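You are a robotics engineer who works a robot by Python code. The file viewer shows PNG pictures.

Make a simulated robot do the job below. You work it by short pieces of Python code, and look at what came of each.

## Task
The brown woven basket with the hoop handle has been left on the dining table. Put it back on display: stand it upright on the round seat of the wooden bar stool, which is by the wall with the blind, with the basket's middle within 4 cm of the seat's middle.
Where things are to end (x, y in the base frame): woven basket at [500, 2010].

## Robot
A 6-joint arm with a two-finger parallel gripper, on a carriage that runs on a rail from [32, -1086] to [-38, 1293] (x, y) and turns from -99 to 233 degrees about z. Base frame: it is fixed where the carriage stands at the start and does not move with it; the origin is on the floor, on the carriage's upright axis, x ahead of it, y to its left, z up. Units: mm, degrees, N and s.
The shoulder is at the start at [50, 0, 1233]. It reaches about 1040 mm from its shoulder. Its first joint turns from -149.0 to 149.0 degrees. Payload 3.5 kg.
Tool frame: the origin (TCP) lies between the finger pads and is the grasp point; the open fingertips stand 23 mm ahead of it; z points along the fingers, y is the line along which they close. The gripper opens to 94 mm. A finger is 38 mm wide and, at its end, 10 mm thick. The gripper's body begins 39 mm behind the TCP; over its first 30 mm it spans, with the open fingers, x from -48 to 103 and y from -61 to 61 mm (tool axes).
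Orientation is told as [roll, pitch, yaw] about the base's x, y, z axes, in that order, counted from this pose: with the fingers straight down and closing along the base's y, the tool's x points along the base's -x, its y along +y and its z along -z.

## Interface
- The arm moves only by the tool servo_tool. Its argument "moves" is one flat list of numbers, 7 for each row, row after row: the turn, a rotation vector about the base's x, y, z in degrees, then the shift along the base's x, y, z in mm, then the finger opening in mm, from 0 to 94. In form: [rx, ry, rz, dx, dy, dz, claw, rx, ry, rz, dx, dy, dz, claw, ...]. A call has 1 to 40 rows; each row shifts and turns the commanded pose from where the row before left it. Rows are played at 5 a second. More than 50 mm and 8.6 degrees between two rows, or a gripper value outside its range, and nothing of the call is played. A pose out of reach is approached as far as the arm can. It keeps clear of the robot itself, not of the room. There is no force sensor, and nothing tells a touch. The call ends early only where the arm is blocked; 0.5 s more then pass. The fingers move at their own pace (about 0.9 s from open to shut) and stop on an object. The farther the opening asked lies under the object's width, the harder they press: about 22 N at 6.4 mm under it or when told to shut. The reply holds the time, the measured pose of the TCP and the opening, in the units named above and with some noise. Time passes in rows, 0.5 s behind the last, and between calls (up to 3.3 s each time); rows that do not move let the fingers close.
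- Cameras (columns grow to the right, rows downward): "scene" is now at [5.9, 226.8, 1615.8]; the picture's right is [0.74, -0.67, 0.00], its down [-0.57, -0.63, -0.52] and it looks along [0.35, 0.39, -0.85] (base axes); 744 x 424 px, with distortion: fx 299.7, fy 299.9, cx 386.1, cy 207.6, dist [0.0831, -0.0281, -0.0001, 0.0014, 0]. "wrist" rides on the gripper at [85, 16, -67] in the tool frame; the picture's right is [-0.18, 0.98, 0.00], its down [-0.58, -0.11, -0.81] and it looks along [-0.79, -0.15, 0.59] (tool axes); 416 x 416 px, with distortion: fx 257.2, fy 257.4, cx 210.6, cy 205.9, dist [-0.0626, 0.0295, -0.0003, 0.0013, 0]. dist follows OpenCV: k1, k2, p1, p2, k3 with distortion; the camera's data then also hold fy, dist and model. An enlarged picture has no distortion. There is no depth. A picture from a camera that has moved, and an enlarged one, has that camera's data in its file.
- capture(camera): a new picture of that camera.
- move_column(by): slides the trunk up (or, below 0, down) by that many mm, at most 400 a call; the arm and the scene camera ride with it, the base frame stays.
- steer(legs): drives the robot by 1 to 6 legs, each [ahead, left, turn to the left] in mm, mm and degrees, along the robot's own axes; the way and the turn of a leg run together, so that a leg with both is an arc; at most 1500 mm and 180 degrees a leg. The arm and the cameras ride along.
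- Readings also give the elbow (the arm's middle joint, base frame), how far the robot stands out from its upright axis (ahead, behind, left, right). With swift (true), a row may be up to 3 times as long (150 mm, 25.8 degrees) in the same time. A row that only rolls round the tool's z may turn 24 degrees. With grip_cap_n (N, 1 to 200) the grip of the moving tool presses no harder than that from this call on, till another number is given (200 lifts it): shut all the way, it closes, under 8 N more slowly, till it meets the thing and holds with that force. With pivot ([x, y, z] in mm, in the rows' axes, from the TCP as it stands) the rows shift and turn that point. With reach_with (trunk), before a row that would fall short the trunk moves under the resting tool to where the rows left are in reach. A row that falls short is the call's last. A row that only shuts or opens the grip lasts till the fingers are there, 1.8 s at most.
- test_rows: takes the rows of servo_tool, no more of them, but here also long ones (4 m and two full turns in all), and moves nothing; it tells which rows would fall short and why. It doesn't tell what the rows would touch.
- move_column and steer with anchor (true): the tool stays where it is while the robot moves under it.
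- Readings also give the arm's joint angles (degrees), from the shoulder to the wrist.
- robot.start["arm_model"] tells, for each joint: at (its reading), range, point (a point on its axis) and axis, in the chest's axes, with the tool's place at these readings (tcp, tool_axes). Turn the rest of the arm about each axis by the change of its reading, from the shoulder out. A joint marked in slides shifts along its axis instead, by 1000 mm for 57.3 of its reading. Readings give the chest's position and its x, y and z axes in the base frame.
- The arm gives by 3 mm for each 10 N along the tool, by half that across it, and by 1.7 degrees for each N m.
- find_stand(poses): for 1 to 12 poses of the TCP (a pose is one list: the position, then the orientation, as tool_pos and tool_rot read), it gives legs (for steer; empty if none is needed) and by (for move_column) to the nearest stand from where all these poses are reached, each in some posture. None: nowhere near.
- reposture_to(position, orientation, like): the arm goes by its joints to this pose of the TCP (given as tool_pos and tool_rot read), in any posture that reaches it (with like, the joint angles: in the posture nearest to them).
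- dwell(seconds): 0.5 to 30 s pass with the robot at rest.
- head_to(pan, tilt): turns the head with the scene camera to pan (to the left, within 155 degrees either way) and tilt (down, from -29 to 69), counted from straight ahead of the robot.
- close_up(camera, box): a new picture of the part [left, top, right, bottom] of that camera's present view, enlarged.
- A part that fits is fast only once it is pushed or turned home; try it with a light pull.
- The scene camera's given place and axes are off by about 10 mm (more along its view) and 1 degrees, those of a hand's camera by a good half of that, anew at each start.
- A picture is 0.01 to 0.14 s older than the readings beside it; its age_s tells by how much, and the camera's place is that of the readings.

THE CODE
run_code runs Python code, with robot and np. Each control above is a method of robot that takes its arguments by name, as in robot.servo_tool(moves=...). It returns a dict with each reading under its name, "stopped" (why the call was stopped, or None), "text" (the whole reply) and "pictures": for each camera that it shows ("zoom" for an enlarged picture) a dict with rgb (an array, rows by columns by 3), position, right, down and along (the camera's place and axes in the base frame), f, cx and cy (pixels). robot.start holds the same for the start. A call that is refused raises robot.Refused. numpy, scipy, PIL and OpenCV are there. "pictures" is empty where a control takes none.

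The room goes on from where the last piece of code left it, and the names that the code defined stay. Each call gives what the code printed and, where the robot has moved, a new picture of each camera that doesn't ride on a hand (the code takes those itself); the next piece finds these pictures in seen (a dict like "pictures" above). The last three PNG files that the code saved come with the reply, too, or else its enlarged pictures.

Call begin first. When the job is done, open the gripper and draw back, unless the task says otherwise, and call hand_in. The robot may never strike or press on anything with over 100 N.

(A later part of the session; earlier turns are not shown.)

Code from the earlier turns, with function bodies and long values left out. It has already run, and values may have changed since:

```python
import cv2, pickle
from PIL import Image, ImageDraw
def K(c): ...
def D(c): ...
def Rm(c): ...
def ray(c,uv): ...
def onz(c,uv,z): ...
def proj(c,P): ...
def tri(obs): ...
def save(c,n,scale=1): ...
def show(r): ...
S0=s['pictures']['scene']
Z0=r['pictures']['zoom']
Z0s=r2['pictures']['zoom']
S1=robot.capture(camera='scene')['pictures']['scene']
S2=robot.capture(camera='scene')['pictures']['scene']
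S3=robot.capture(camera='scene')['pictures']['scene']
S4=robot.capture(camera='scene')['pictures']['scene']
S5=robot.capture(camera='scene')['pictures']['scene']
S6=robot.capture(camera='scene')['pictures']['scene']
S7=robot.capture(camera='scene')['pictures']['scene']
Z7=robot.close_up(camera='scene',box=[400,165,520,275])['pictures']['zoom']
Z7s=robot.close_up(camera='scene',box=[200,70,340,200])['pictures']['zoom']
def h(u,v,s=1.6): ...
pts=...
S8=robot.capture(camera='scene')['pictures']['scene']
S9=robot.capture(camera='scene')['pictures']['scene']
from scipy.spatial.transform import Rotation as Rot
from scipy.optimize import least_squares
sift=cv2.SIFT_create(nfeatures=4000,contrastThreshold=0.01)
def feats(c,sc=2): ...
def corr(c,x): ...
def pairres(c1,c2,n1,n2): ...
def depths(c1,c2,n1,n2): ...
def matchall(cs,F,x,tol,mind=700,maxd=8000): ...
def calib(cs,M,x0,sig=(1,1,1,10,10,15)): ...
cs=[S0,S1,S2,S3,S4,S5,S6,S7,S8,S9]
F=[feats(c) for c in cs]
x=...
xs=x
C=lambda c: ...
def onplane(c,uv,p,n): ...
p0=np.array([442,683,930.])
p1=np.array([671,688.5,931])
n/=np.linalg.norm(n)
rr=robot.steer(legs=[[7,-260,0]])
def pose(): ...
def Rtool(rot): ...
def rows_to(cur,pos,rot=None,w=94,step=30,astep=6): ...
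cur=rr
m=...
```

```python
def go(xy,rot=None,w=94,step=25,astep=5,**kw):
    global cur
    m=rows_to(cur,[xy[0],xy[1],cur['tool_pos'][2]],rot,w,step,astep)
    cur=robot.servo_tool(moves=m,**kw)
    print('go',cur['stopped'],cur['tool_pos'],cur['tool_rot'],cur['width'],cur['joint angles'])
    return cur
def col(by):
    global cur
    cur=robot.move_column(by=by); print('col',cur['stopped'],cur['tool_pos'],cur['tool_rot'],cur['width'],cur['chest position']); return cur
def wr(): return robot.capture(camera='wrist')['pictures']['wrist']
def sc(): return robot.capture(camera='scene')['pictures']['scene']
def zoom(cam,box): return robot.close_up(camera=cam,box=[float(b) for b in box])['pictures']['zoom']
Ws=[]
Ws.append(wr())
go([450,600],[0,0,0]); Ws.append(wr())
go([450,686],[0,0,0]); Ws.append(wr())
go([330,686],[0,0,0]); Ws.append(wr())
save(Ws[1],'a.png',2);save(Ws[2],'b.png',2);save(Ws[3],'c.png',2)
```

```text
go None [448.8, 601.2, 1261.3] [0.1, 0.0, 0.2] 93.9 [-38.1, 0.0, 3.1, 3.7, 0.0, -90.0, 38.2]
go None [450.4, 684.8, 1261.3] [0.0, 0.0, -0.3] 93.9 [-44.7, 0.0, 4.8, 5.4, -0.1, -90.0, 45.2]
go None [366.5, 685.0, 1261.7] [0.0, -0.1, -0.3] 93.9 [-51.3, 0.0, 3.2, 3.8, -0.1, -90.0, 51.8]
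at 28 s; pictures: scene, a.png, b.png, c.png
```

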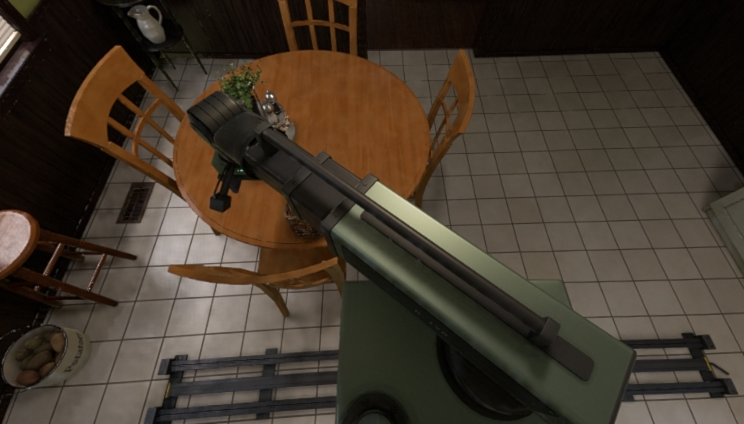

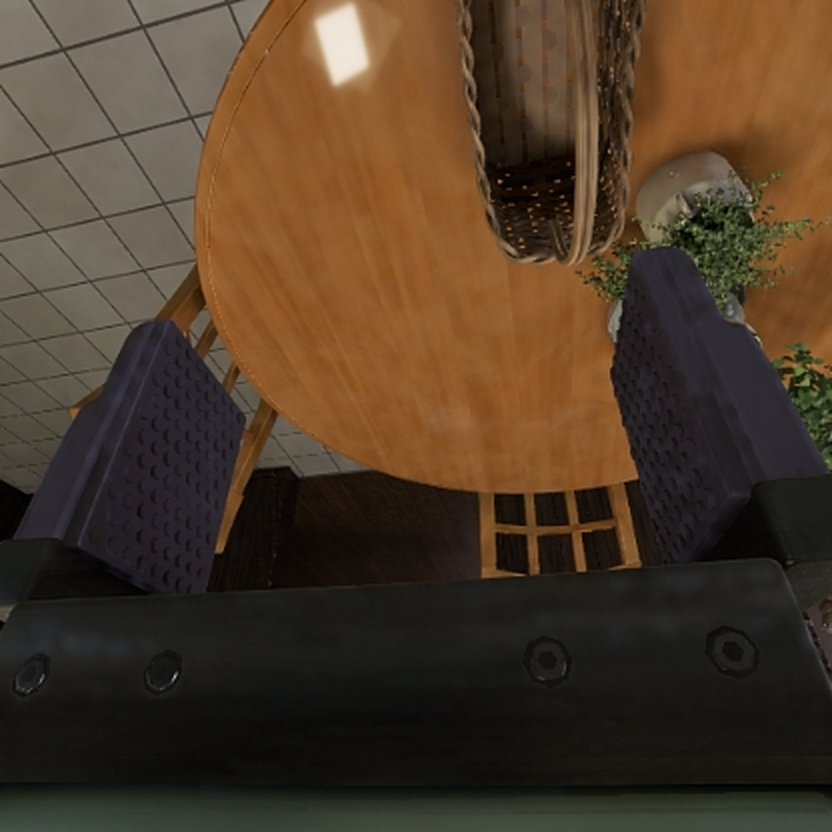

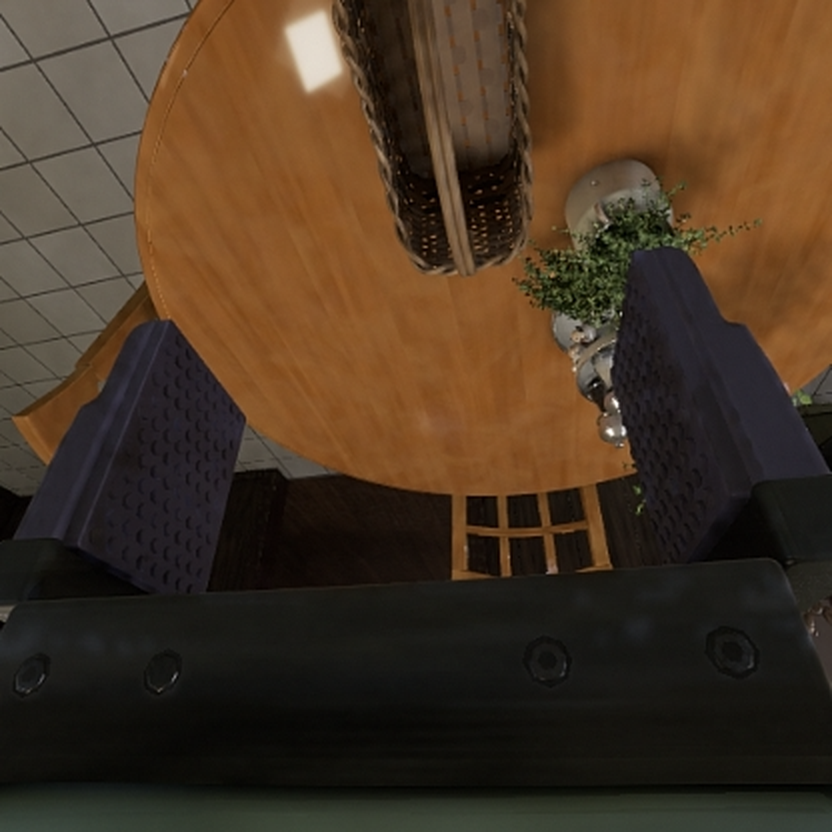

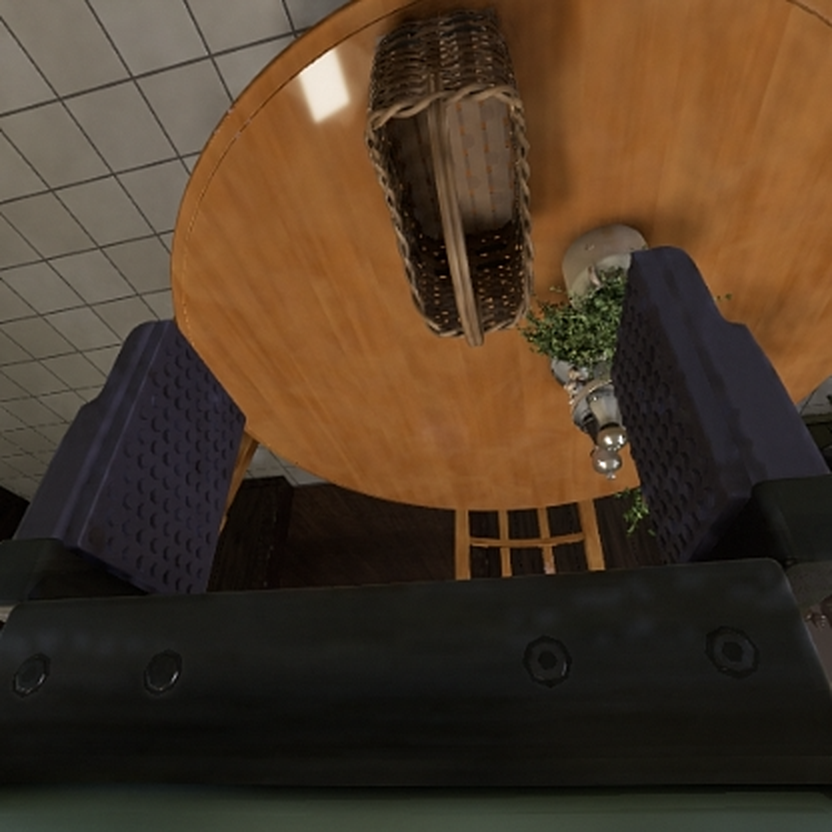

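```python
print(cur['text'])
for W in Ws[1:]:
    print(W['position'])
prof=[onplane(C(Z0),h(*uv),p0,n) for uv in [(441,387),(450,360),(470,310),(500,258),(530,220),(560,190),(600,160),(640,141),(670,143),(695,168),(706,196)]]
def overlay(c,P,name,scale=2,colr=(0,255,0)):
    im=Image.fromarray(c['rgb']); im=im.resize((int(im.width*scale),int(im.height*scale)),Image.LANCZOS); d=ImageDraw.Draw(im)
    for u,v in (proj(c,P)+.5)*scale-.5: d.ellipse([u-2,v-2,u+2,v+2],fill=colr)
    im.save(name)
overlay(Ws[1],prof,'a.png');overlay(Ws[3],prof,'b.png')
ZW3=zoom('wrist',[150,0,330,180]); overlay(ZW3,prof,'c.png')
```

```text
clock: 27.7
tool_pos: [366.5, 685.0, 1261.7]
tool_rot: [0.0, -0.1, -0.3]
width: 93.9
joint angles: [-51.3, 0.0, 3.2, 3.8, -0.1, -90.0, 51.8]
elbow: [307.2, 609.8, 1433.4]
out of reach, approached as far as the arm can: row 4 (row 4: the arm can't take that pose from this posture; short by 12.0 mm and 0.0 degrees)
joints allow a turn about the tool's z of: [120.0, -220.0]
trunk travel left (down, up): [-958.0, 12.0]
robot x, y, heading: [-8.1, 276.9, 0.2]
stands out: [429.0, 287.0, 1229.0, 1576.0]
chest position: [-7.1, 277.0, 1433.5]
chest axes: [[1.0, 0.0044, -0.0002], [-0.0044, 1.0, 0.0], [0.0002, 0.0, 1.0]]
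head pan, tilt: [-0.1, 62.1]
[ 363.7  614.8 1327.3]
[ 366.   701.1 1328.2]
[ 281.6  701.6 1326.6]
at 28 s; pictures: a.png, b.png, c.png
```

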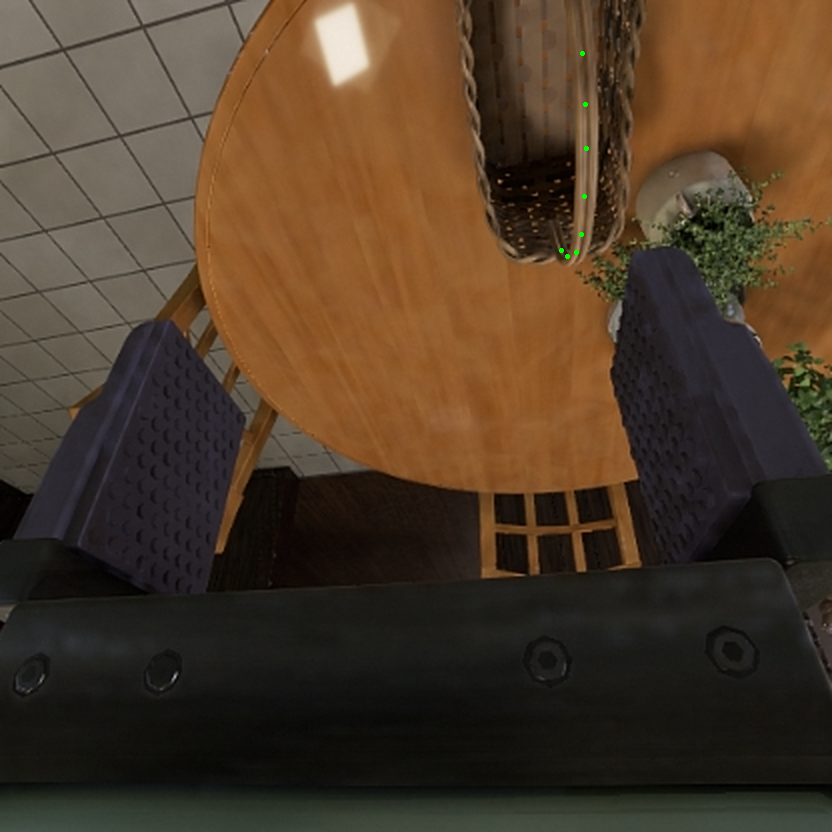

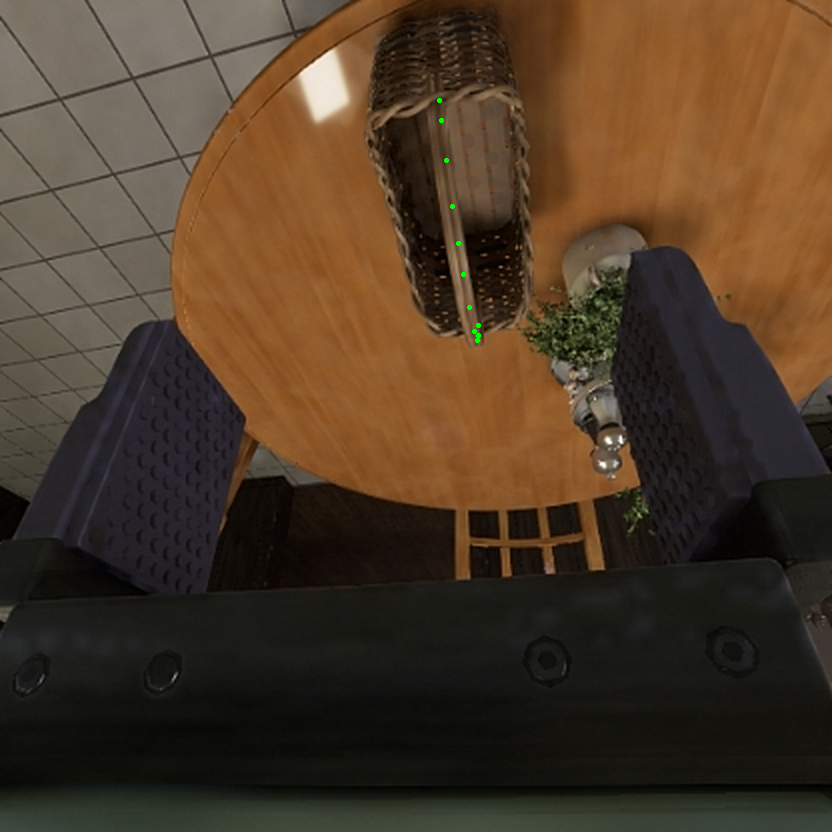

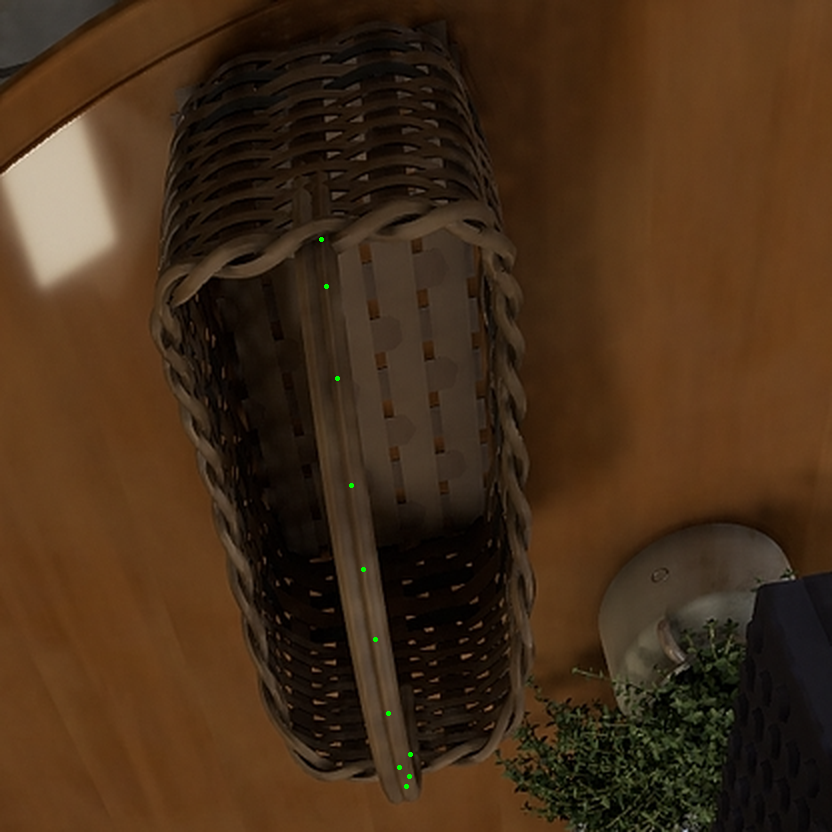

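```python
go([556,684.5],[0,0,1.3])
col(-110)
Wa=wr()
col(-60)
Wb=wr(); overlay(Wa,prof,'a.png'); overlay(Wb,prof,'b.png')
Zc=zoom('scene',[210,110,370,250]); overlay(C(Zc),prof+[np.array(cur['tool_pos'])],'c.png',1.5)
```

```text
go None [555.1, 684.4, 1260.8] [-0.1, 0.3, 1.4] 93.9 [-38.1, 0.0, 7.1, 7.6, 0.2, -90.2, 37.1]
col None [554.1, 684.8, 1149.6] [-0.1, 0.3, 1.4] 93.9 [-8.5, 276.6, 1322.1]
col None [555.1, 684.6, 1090.4] [-0.1, 0.3, 1.4] 93.9 [-7.4, 276.9, 1262.3]
at 33 s; pictures: scene, a.png, b.png, c.png
```

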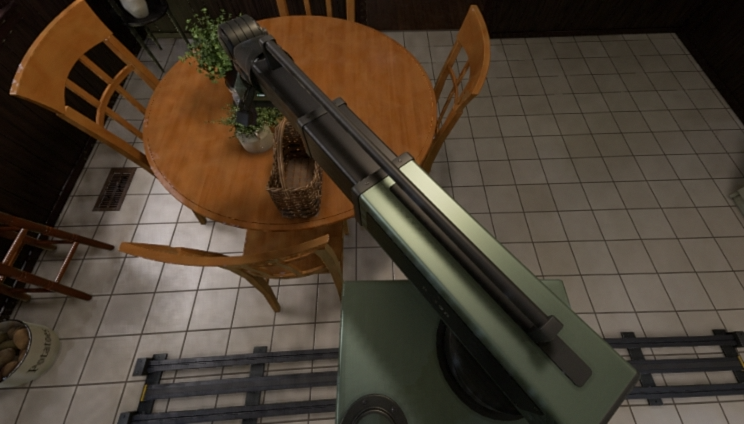

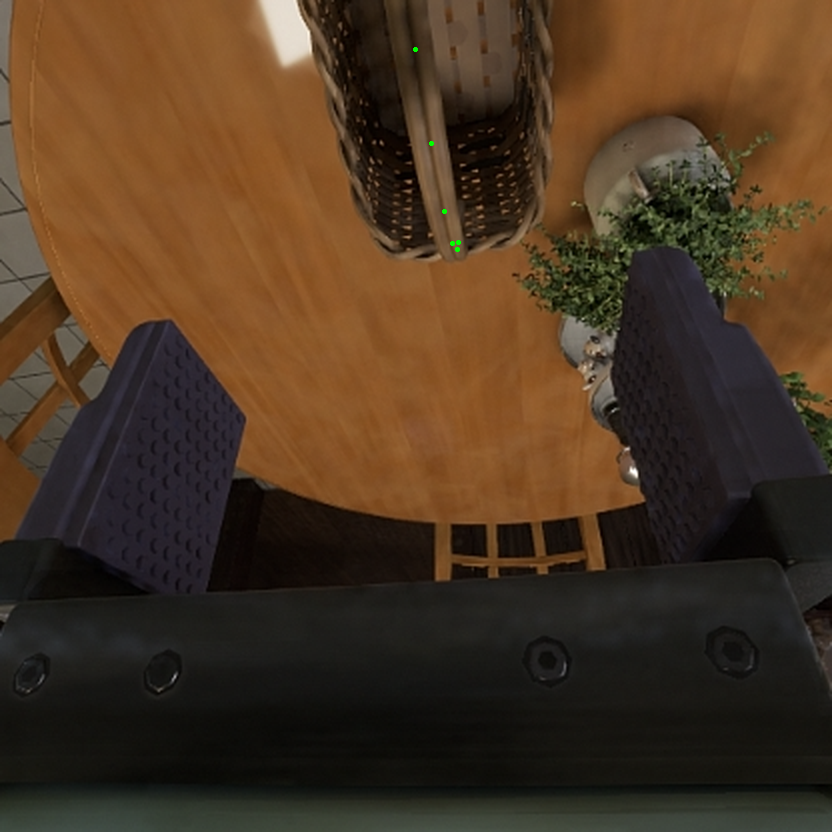

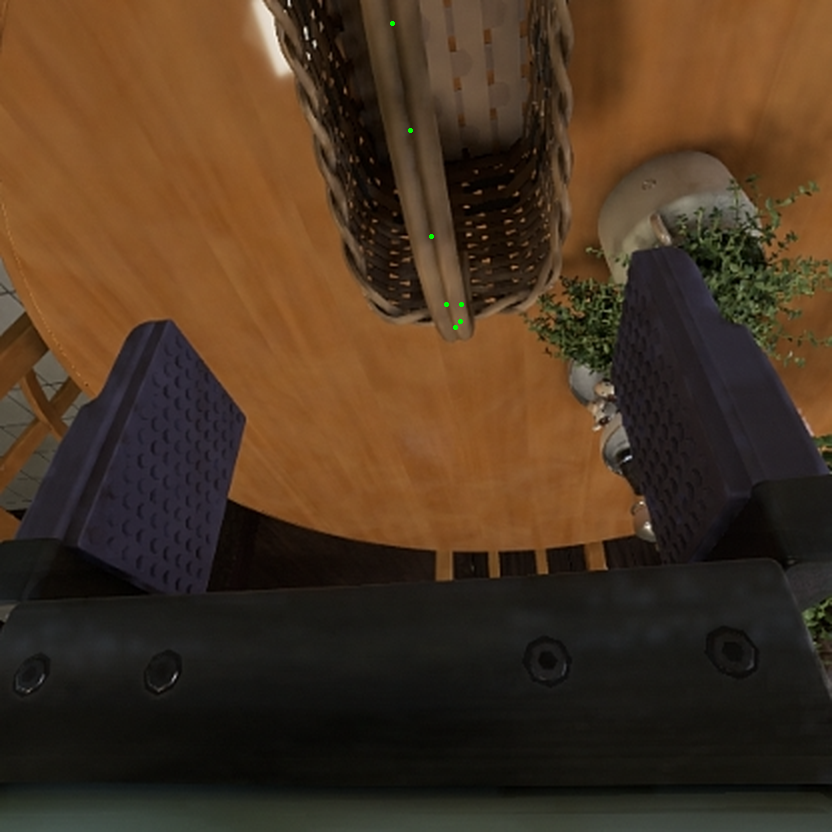

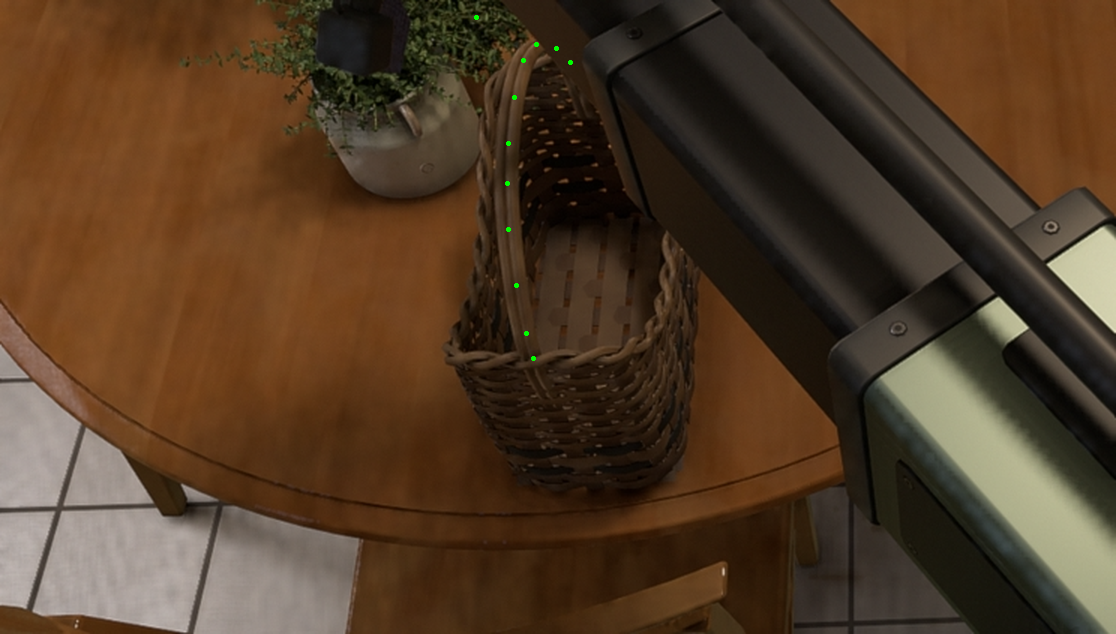

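```python
col(-45)
Wc=wr()
go([556.5,685],[0,0,1.6])
col(1012-cur['tool_pos'][2])
Wd=wr(); overlay(Wc,prof,'a.png'); overlay(Wd,prof,'b.png')
Zd=zoom('scene',[200,70,360,210]); overlay(C(Zd),prof+[np.array(cur['tool_pos'])],'c.png',1.5)
```

```text
col None [554.5, 683.9, 1046.5] [-0.1, 0.3, 1.4] 93.9 [-9.6, 278.4, 1217.8]
go None [557.0, 685.9, 1045.4] [0.0, -0.1, 1.8] 93.9 [-38.2, 0.0, 7.1, 7.6, -0.1, -89.8, 36.7]
col None [556.7, 686.1, 1011.8] [0.0, -0.1, 1.8] 93.9 [-8.4, 277.0, 1182.4]
at 35 s; pictures: scene, a.png, b.png, c.png
```

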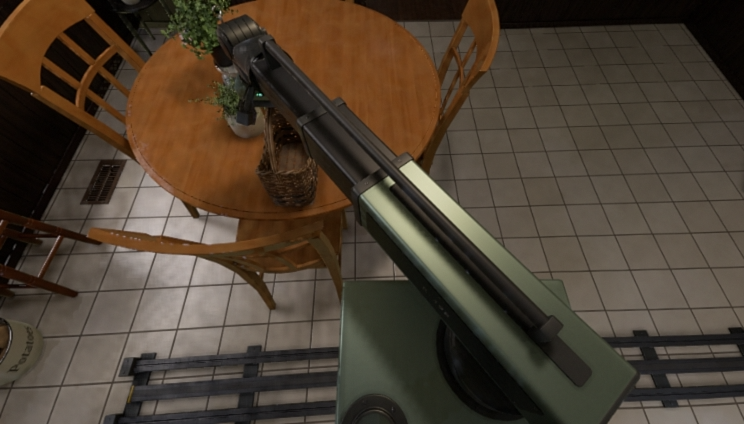

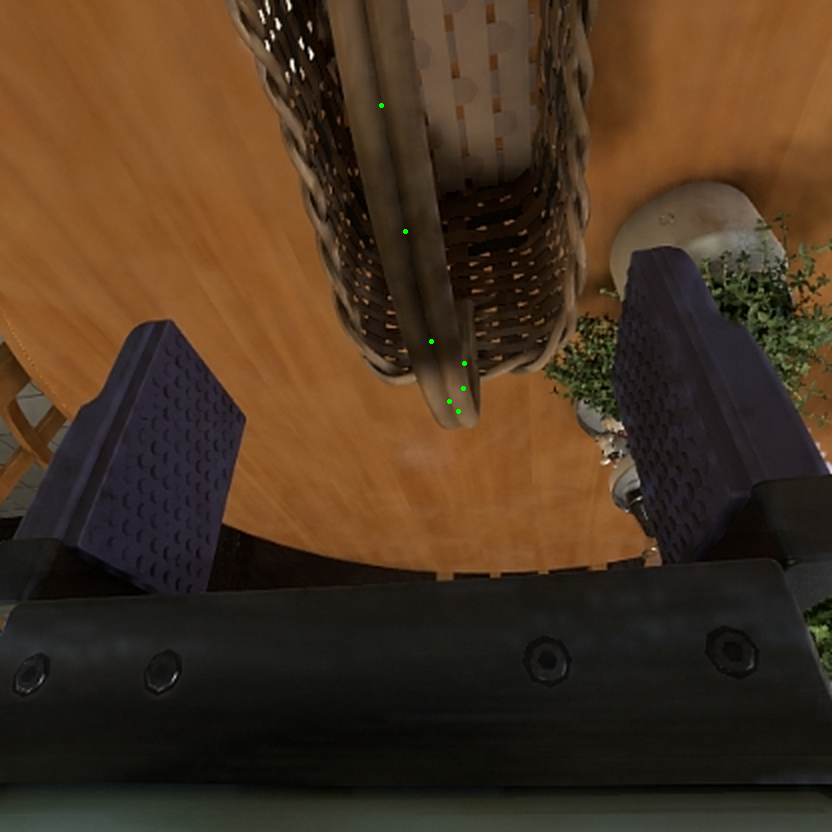

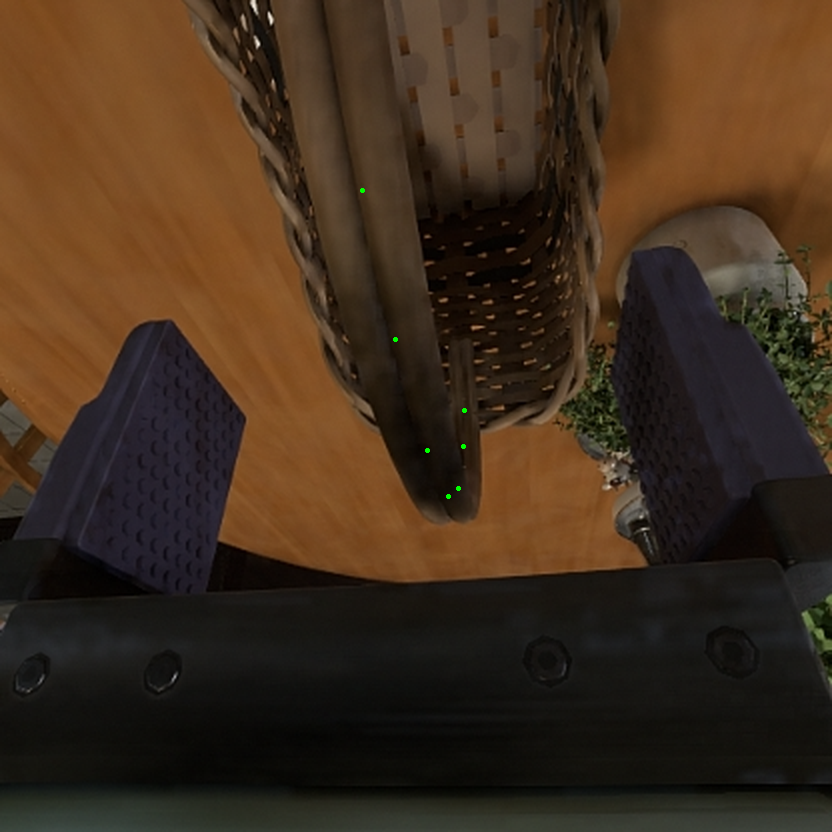

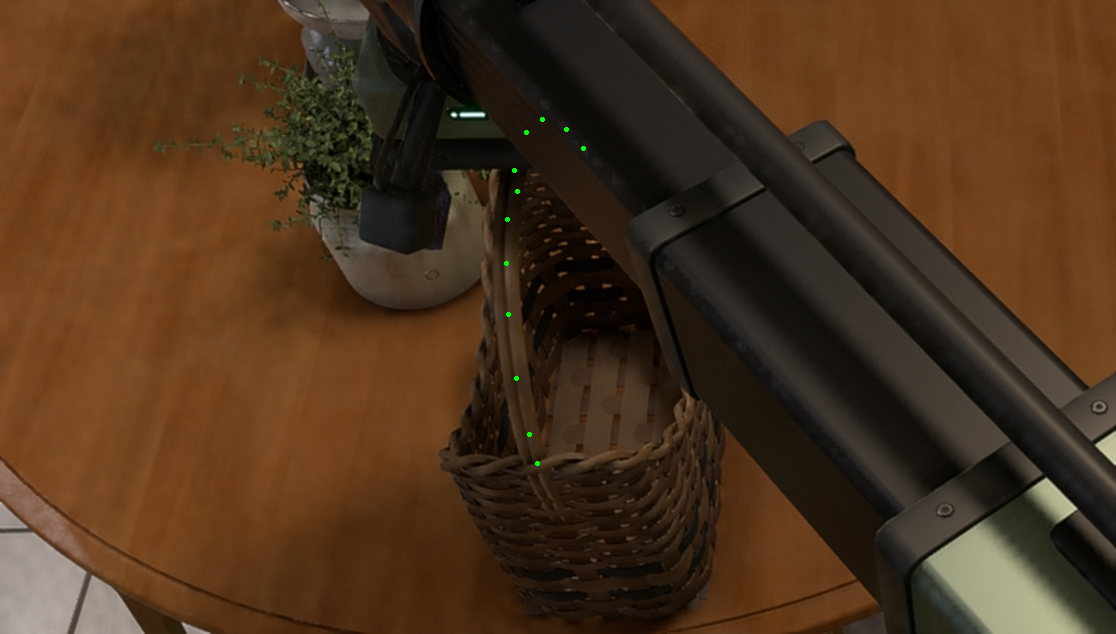

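```python
cur=robot.servo_tool(moves=[0,0,0,0,0,0,45, 0,0,0,0,0,0,28]); print(cur['width'])
cur=robot.servo_tool(moves=[0,0,0,0,0,0,0, 0,0,0,0,0,0,0, 0,0,0,0,0,0,0]); show(cur)
G0=dict(cur); We=wr(); save(We,'a.png',2)
col(30)
cur=robot.dwell(seconds=1.0); print(cur['width'])
Wf=wr(); save(Wf,'b.png',2)
Zf=zoom('scene',[200,80,360,220]); save(Zf,'c.png',1.5)
```

```text
28.0
{'stopped': None, 'clock': 37.5, 'tool_pos': [556.3, 685.5, 1013.3], 'tool_rot': [0.0, -0.1, 1.8], 'width': 9.1, 'joint angles': [-38.2, 0.0, 7.1, 7.6, -0.1, -89.8, 36.7], 'elbow': [474.7, 622.8, 1185.6], "joints allow a turn about the tool's z of": [130.0, -200.0], 'trunk travel left (down, up)': [-709.0, 261.0], 'robot x, y, heading': [-8.1, 276.9, 0.2], 'stands out': [618.0, 287.0, 1229.0, 1576.0], 'chest position': [-8.9, 276.0, 1184.3], 'chest axes': [[1.0, 0.0045, 0.0], [-0.0045, 1.0, -0.0001], [0.0, 0.0001, 1.0]], 'head pan, tilt': [-0.1, 62.1]}
col None [556.6, 685.4, 1042.3] [0.0, -0.1, 1.8] 9.1 [-7.6, 276.9, 1214.8]
9.1
at 40 s; pictures: scene, a.png, b.png, c.png
```

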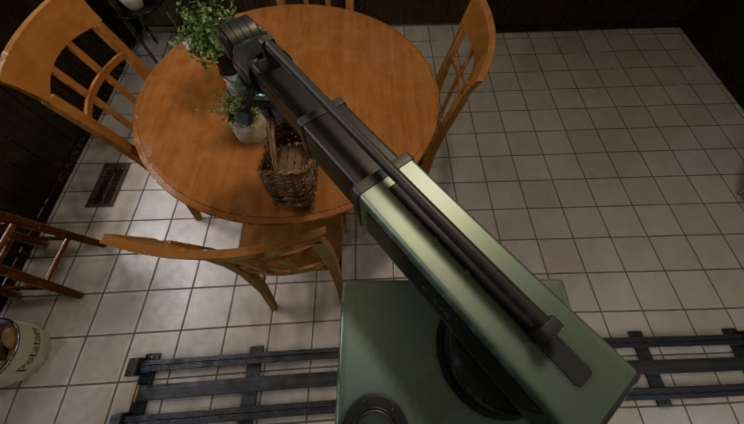

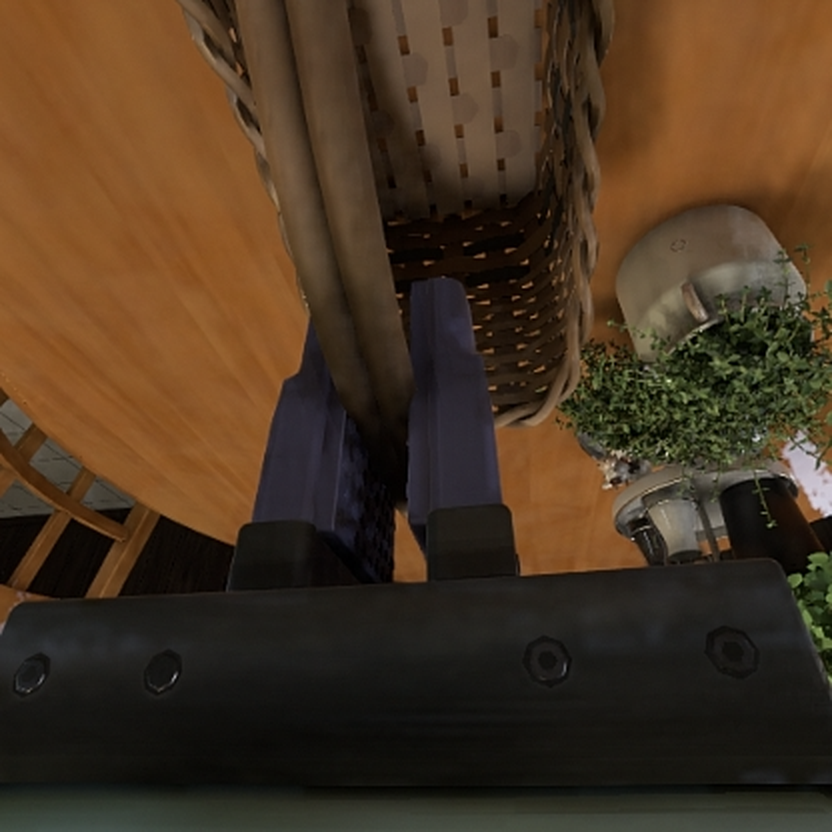

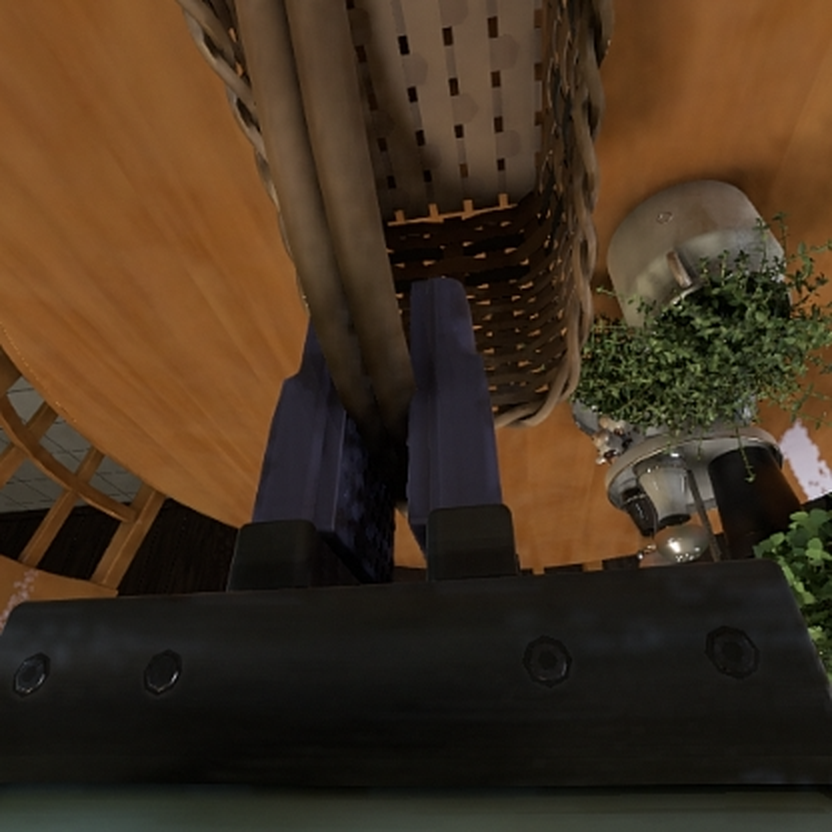

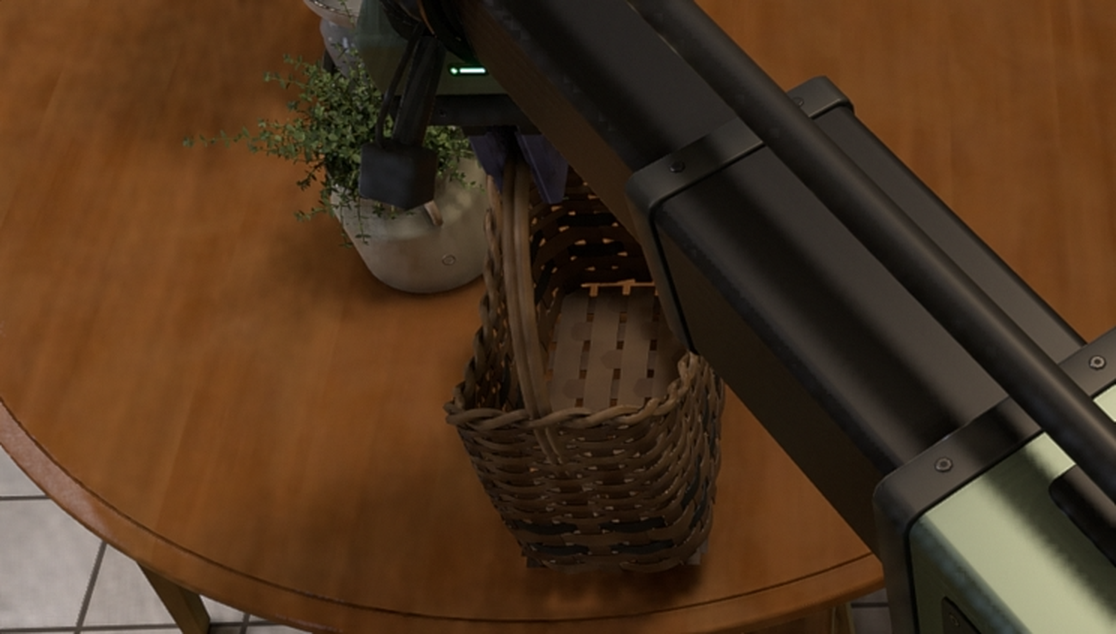

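```python
col(110); col(110)
Wg=wr(); save(Wg,'a.png',2)
print('chair1 L',tri([(C(S0),(268,104)),(C(S4),h(458,245)),(C(S5),h(93,368)),(C(S7),h(540,320)),(C(S8),h(273,432))]))
print('chair1 R',tri([(C(S0),(378,194)),(C(S4),h(598,368)),(C(S5),h(378,355)),(C(S8),h(541,413))]))
print('chair2 corner',tri([(C(S4),h(501,75)),(C(S7),h(567,122)),(C(S8),h(105,215)),(C(S9),(151,133))]))
print('sill corner',tri([(C(Z0s),(180,52)),(C(Z7s),h(287,125))]))
print(cur['text'])
```

```text
col None [557.7, 685.2, 1152.9] [0.0, -0.1, 1.8] 9.1 [-8.3, 276.1, 1325.3]
col None [557.4, 684.8, 1264.5] [0.0, -0.1, 1.8] 9.1 [-8.6, 276.5, 1435.3]
chair1 L (array([273.1, 999.1, 971.3]), [0.5, 0.5, 1.0, 0.9, 2.1])
chair1 R (array([302.2, 557.2, 953. ]), [12.2, 3.8, 7.5, 2.4])
chair2 corner (array([ 726.6, 1450.5,  976.5]), [1.0, 2.2, 0.9, 1.6])
sill corner (array([ 290.8, 2187.2,  673.4]), [0.5, 0.5])
clock: 42.8
tool_pos: [557.4, 684.8, 1264.5]
tool_rot: [0.0, -0.1, 1.8]
width: 9.1
joint angles: [-38.2, 0.0, 7.1, 7.6, -0.1, -89.8, 36.7]
elbow: [478.0, 624.0, 1435.4]
trunk travel left (down, up): [-959.0, 11.0]
robot x, y, heading: [-8.1, 276.8, 0.2]
stands out: [618.0, 287.0, 1229.0, 1576.0]
chest position: [-8.6, 276.5, 1435.3]
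chest axes: [[1.0, 0.0045, 0.0001], [-0.0045, 1.0, 0.0001], [-0.0001, -0.0001, 1.0]]
head pan, tilt: [-0.1, 62.1]
at 43 s; pictures: scene, a.png
```

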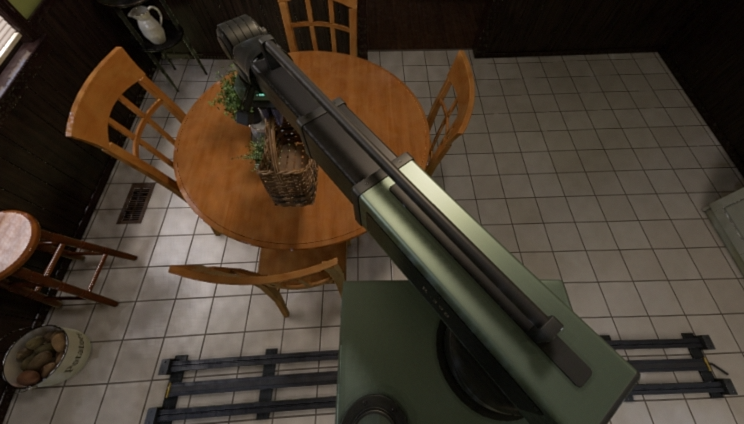

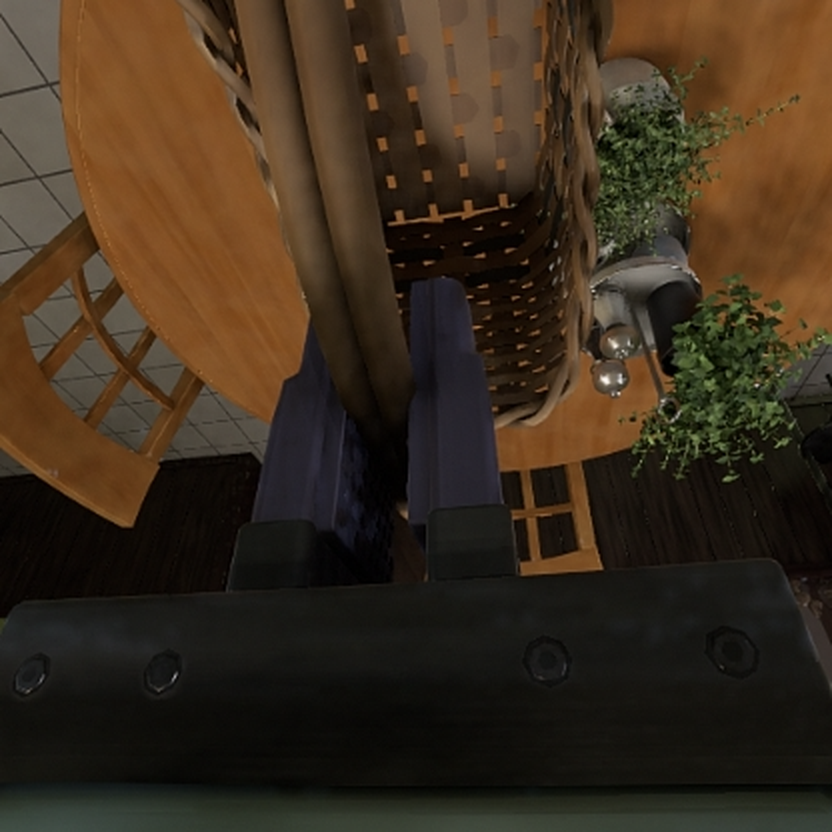

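```python
go([510,660],None,w=0,step=12)
cur=robot.head_to(pan=45,tilt=55)
cur=robot.steer(legs=[[-12,480,0]]); show(cur)
S10=sc(); Wh=wr(); save(Wh,'a.png',2)
Z10s=zoom('scene',[170,120,330,270]); save(Z10s,'b.png',1.6)
```

```text
go None [509.4, 660.3, 1261.7] [0.0, -0.1, 1.8] 9.1 [-39.1, 0.0, 5.6, 6.1, -0.1, -89.8, 37.6]
{'stopped': None, 'clock': 48.8, 'tool_pos': [495.3, 1151.6, 1263.3], 'tool_rot': [0.0, -0.1, 1.9], 'width': 9.1, 'joint angles': [-39.1, 0.0, 5.6, 6.1, -0.1, -89.8, 37.6], 'elbow': [417.3, 1089.5, 1433.9], 'trunk travel left (down, up)': [-960.0, 10.0], 'robot x, y, heading': [-24.2, 765.2, 0.5], 'stands out': [572.0, 287.0, 739.0, 2066.0], 'chest position': [-23.7, 767.8, 1435.3], 'chest axes': [[1.0, 0.0054, -0.0002], [-0.0054, 1.0, -0.0001], [0.0002, 0.0001, 1.0]], 'head pan, tilt': [45.1, 55.0]}
at 49 s; pictures: scene, a.png, b.png
```

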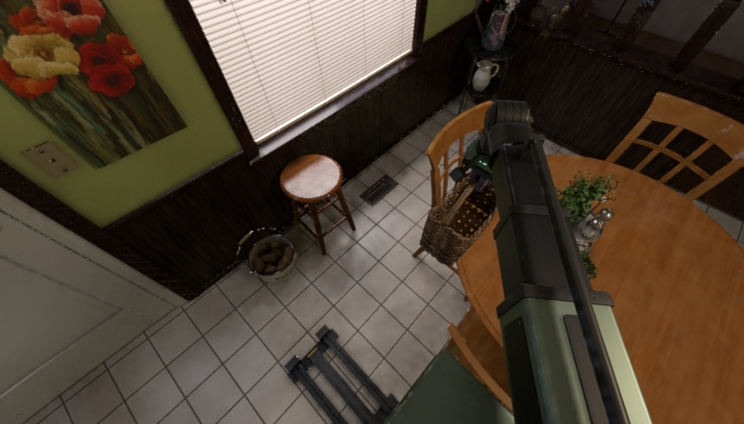

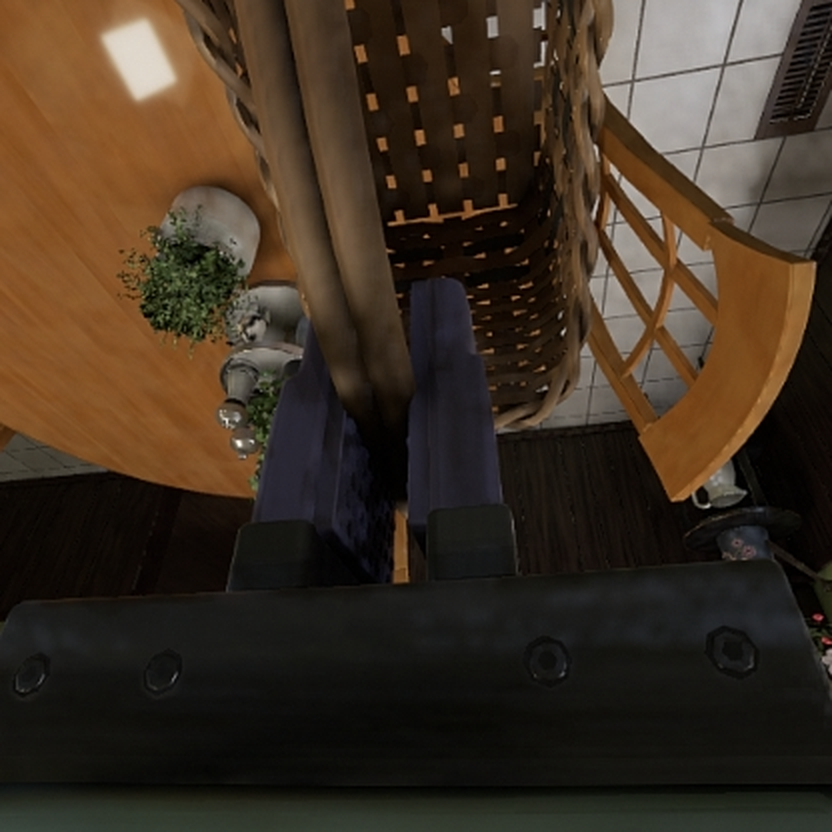

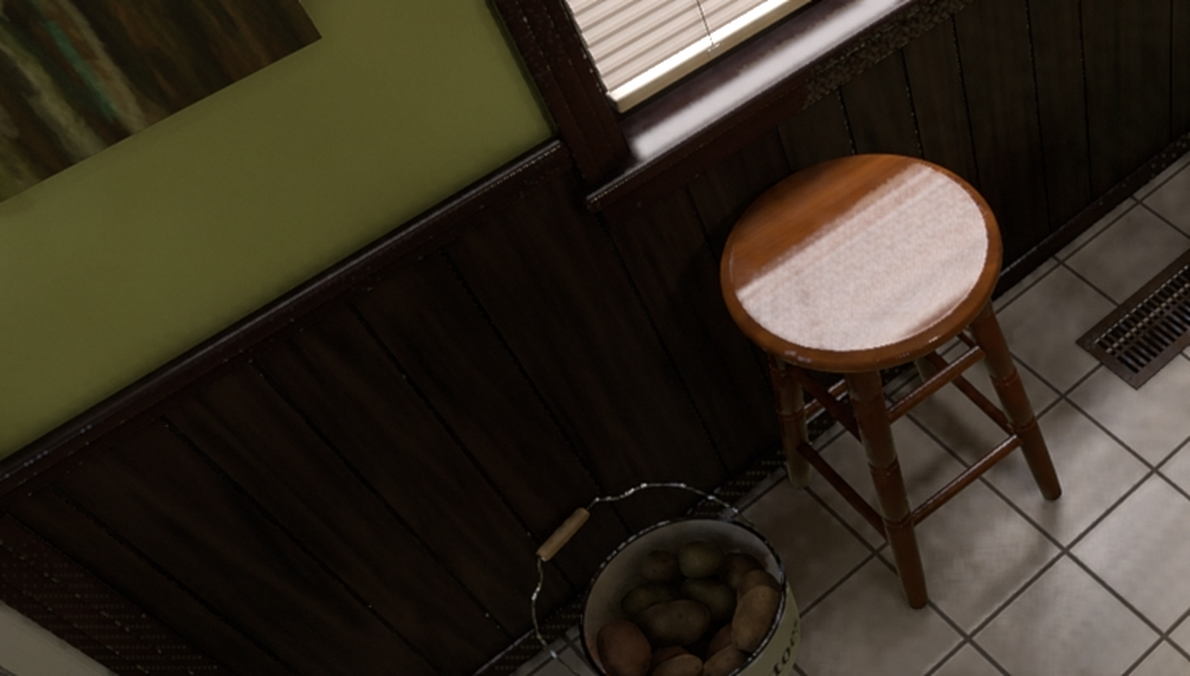

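```python
cur=robot.steer(legs=[[-10,505,0]]); show(cur)
cur=robot.head_to(pan=50,tilt=58)
S11=sc(); Wi=wr(); save(Wi,'a.png',2)
u,v=proj(C(S11),[500,2010,560])[0]; print(u,v)
Z11s=zoom('scene',[u-75,v-65,u+75,v+85]); save(Z11s,'b.png',1.6)
```

```text
{'stopped': None, 'clock': 52.1, 'tool_pos': [481.7, 1651.7, 1263.3], 'tool_rot': [0.0, -0.2, 1.6], 'width': 9.1, 'joint angles': [-39.1, 0.0, 5.6, 6.1, -0.1, -89.8, 37.6], 'elbow': [402.6, 1590.4, 1433.0], 'trunk travel left (down, up)': [-960.0, 10.0], 'robot x, y, heading': [-35.5, 1269.3, 0.2], 'stands out': [572.0, 287.0, 434.0, 2569.0], 'chest position': [-37.2, 1269.1, 1434.9], 'chest axes': [[1.0, 0.0009, -0.0003], [-0.0009, 1.0, 0.0001], [0.0003, -0.0001, 1.0]], 'head pan, tilt': [45.1, 55.0]}
391.99025837836405 214.00321984345854
at 53 s; pictures: scene, a.png, b.png
```

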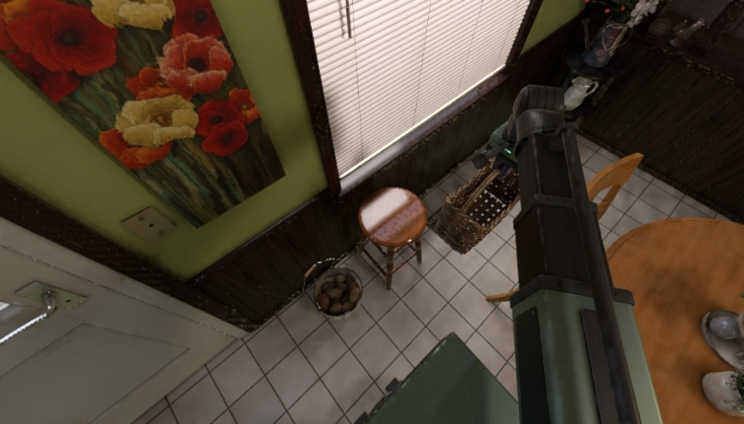

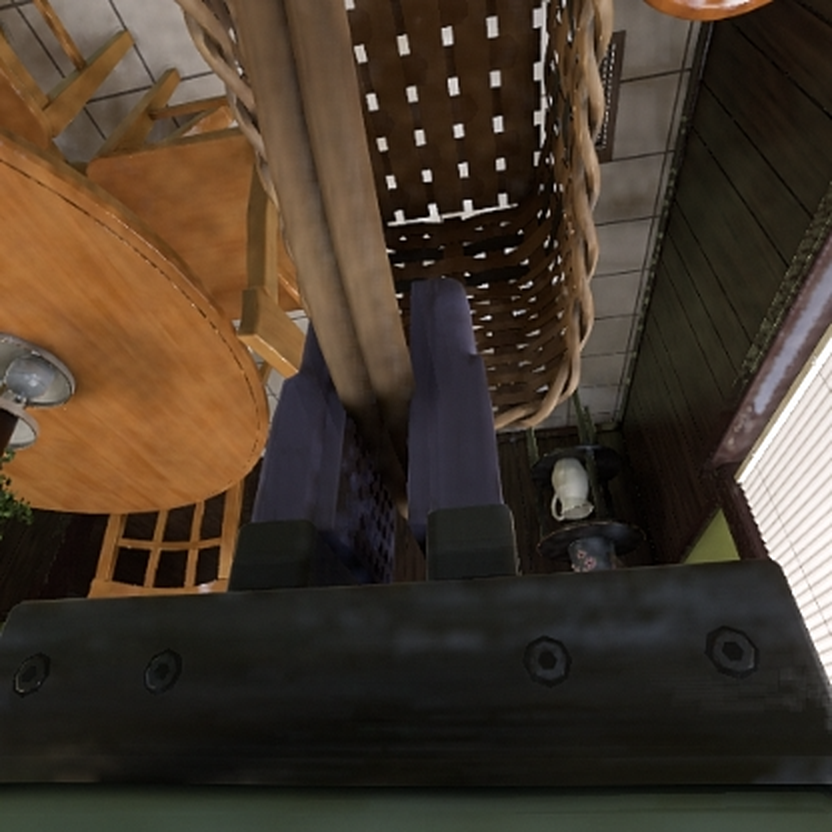

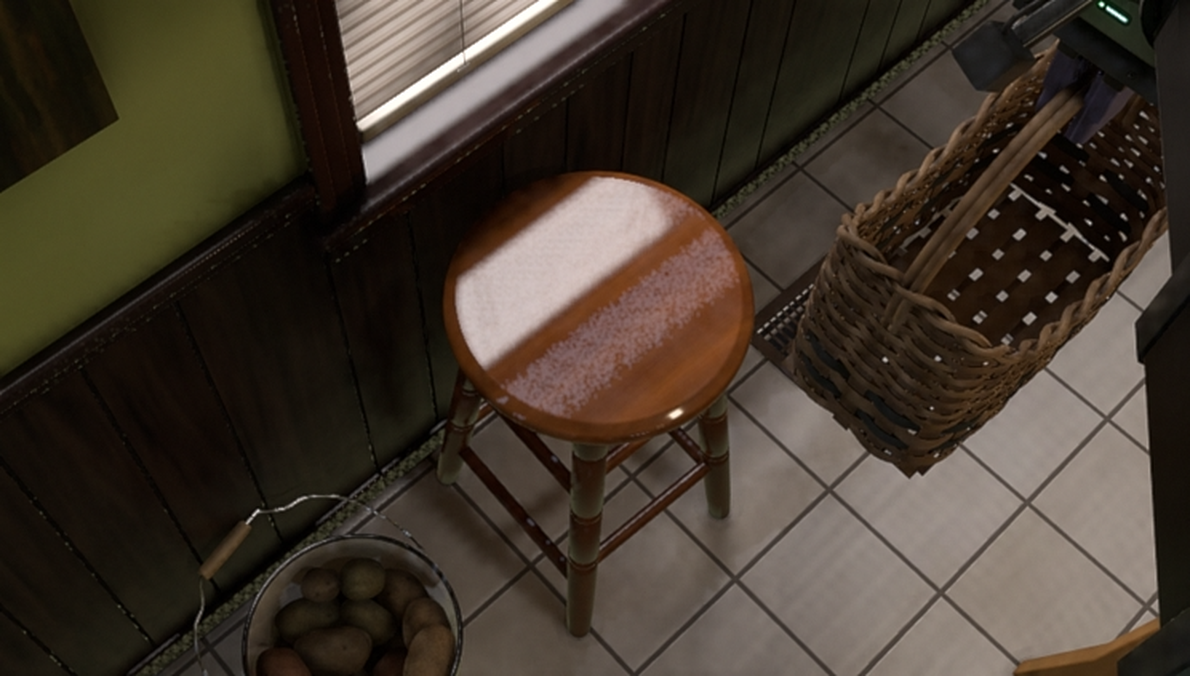

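```python
cs=[S0,S1,S2,S3,S4,S5,S6,S7,S8,S9,S10,S11]
F=[feats(c) for c in cs]
M=matchall(cs,F,xs,1.5); x2,a,b=calib(cs,M,xs); print(np.round(x2,2).tolist(),a)
edge=[(Z11s,[h(*p) for p in [(598,178),(630,181),(457,290),(462,330),(485,368),(520,399),(560,417),(470,264)]]),
(Z10s,[h(*p) for p in [(918,163),(955,183),(980,215),(987,250),(975,285),(945,315),(905,340),(850,351),(800,346),(760,325),(738,295)]]),
(Z7s,[h(*p) for p in [(697,147),(718,180),(718,215),(690,257),(640,285),(570,302),(510,296),(468,268)]]),
(Z0s,[(280,133),(300,142),(330,145),(370,135),(400,118),(409,98),(402,80)])]
for xx in (xs,x2):
    def f(q): return [np.linalg.norm(onz(corr(c,xx),p,q[2])[:2]-q[:2])-q[3] for c,P in edge for p in P]
    so=least_squares(f,[500,2010,560,140]); print(so.x,np.std(so.fun))
    print('leg',tri([(corr(Z0s,xx),(405,340)),(corr(Z7s,xx),h(680,630)),(corr(Z10s,xx),h(917,606)),(corr(Z11s,xx),h(578,634))]))
    print('sill',tri([(corr(Z0s,xx),(180,52)),(corr(Z7s,xx),h(287,125)),(corr(Z10s,xx),h(589,200)),(corr(Z11s,xx),h(326,240))]))
    print('blind',tri([(corr(Z7s,xx),h(320,35)),(corr(Z10s,xx),h(620,110)),(corr(Z11s,xx),h(363,139))]))
    print('base corner',tri([(corr(Z0,xx),h(508,604)),(corr(Z7,xx),h(510,626))]))
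seat=so.x
print(robot.find_stand(poses=[[500,2010,1262,0,0,2]])['text'])
```

```text
[-0.45, 1.79, 0.36, 7.77, 1.24, 11.9] 0.14594943665756235
[ 505.  2009.7  556.5  150.2] 1.9141271287875647
leg (array([ 366.8, 1863.4,    2.4]), [0.9, 0.8, 1.0, 1.1])
sill (array([ 289.6, 2180. ,  677.5]), [0.7, 0.9, 0.8, 0.6])
blind (array([ 373.2, 2223.5,  725.1]), [1.6, 0.9, 0.7])
base corner (array([451.7, 628.6, 763.7]), [1.6, 1.6])
[ 504.8 2009.4  556.6  150.3] 1.9119731664928978
leg (array([ 367.1, 1863.4,    2.3]), [1.0, 0.9, 1.0, 1.3])
sill (array([ 289.5, 2179.9,  677.4]), [0.7, 1.0, 0.8, 0.4])
blind (array([ 373.1, 2223.4,  725. ]), [1.4, 0.9, 0.6])
base corner (array([451.3, 628.5, 763.4]), [1.6, 1.6])
legs: None
by: None
at 53 s; pictures: scene
```

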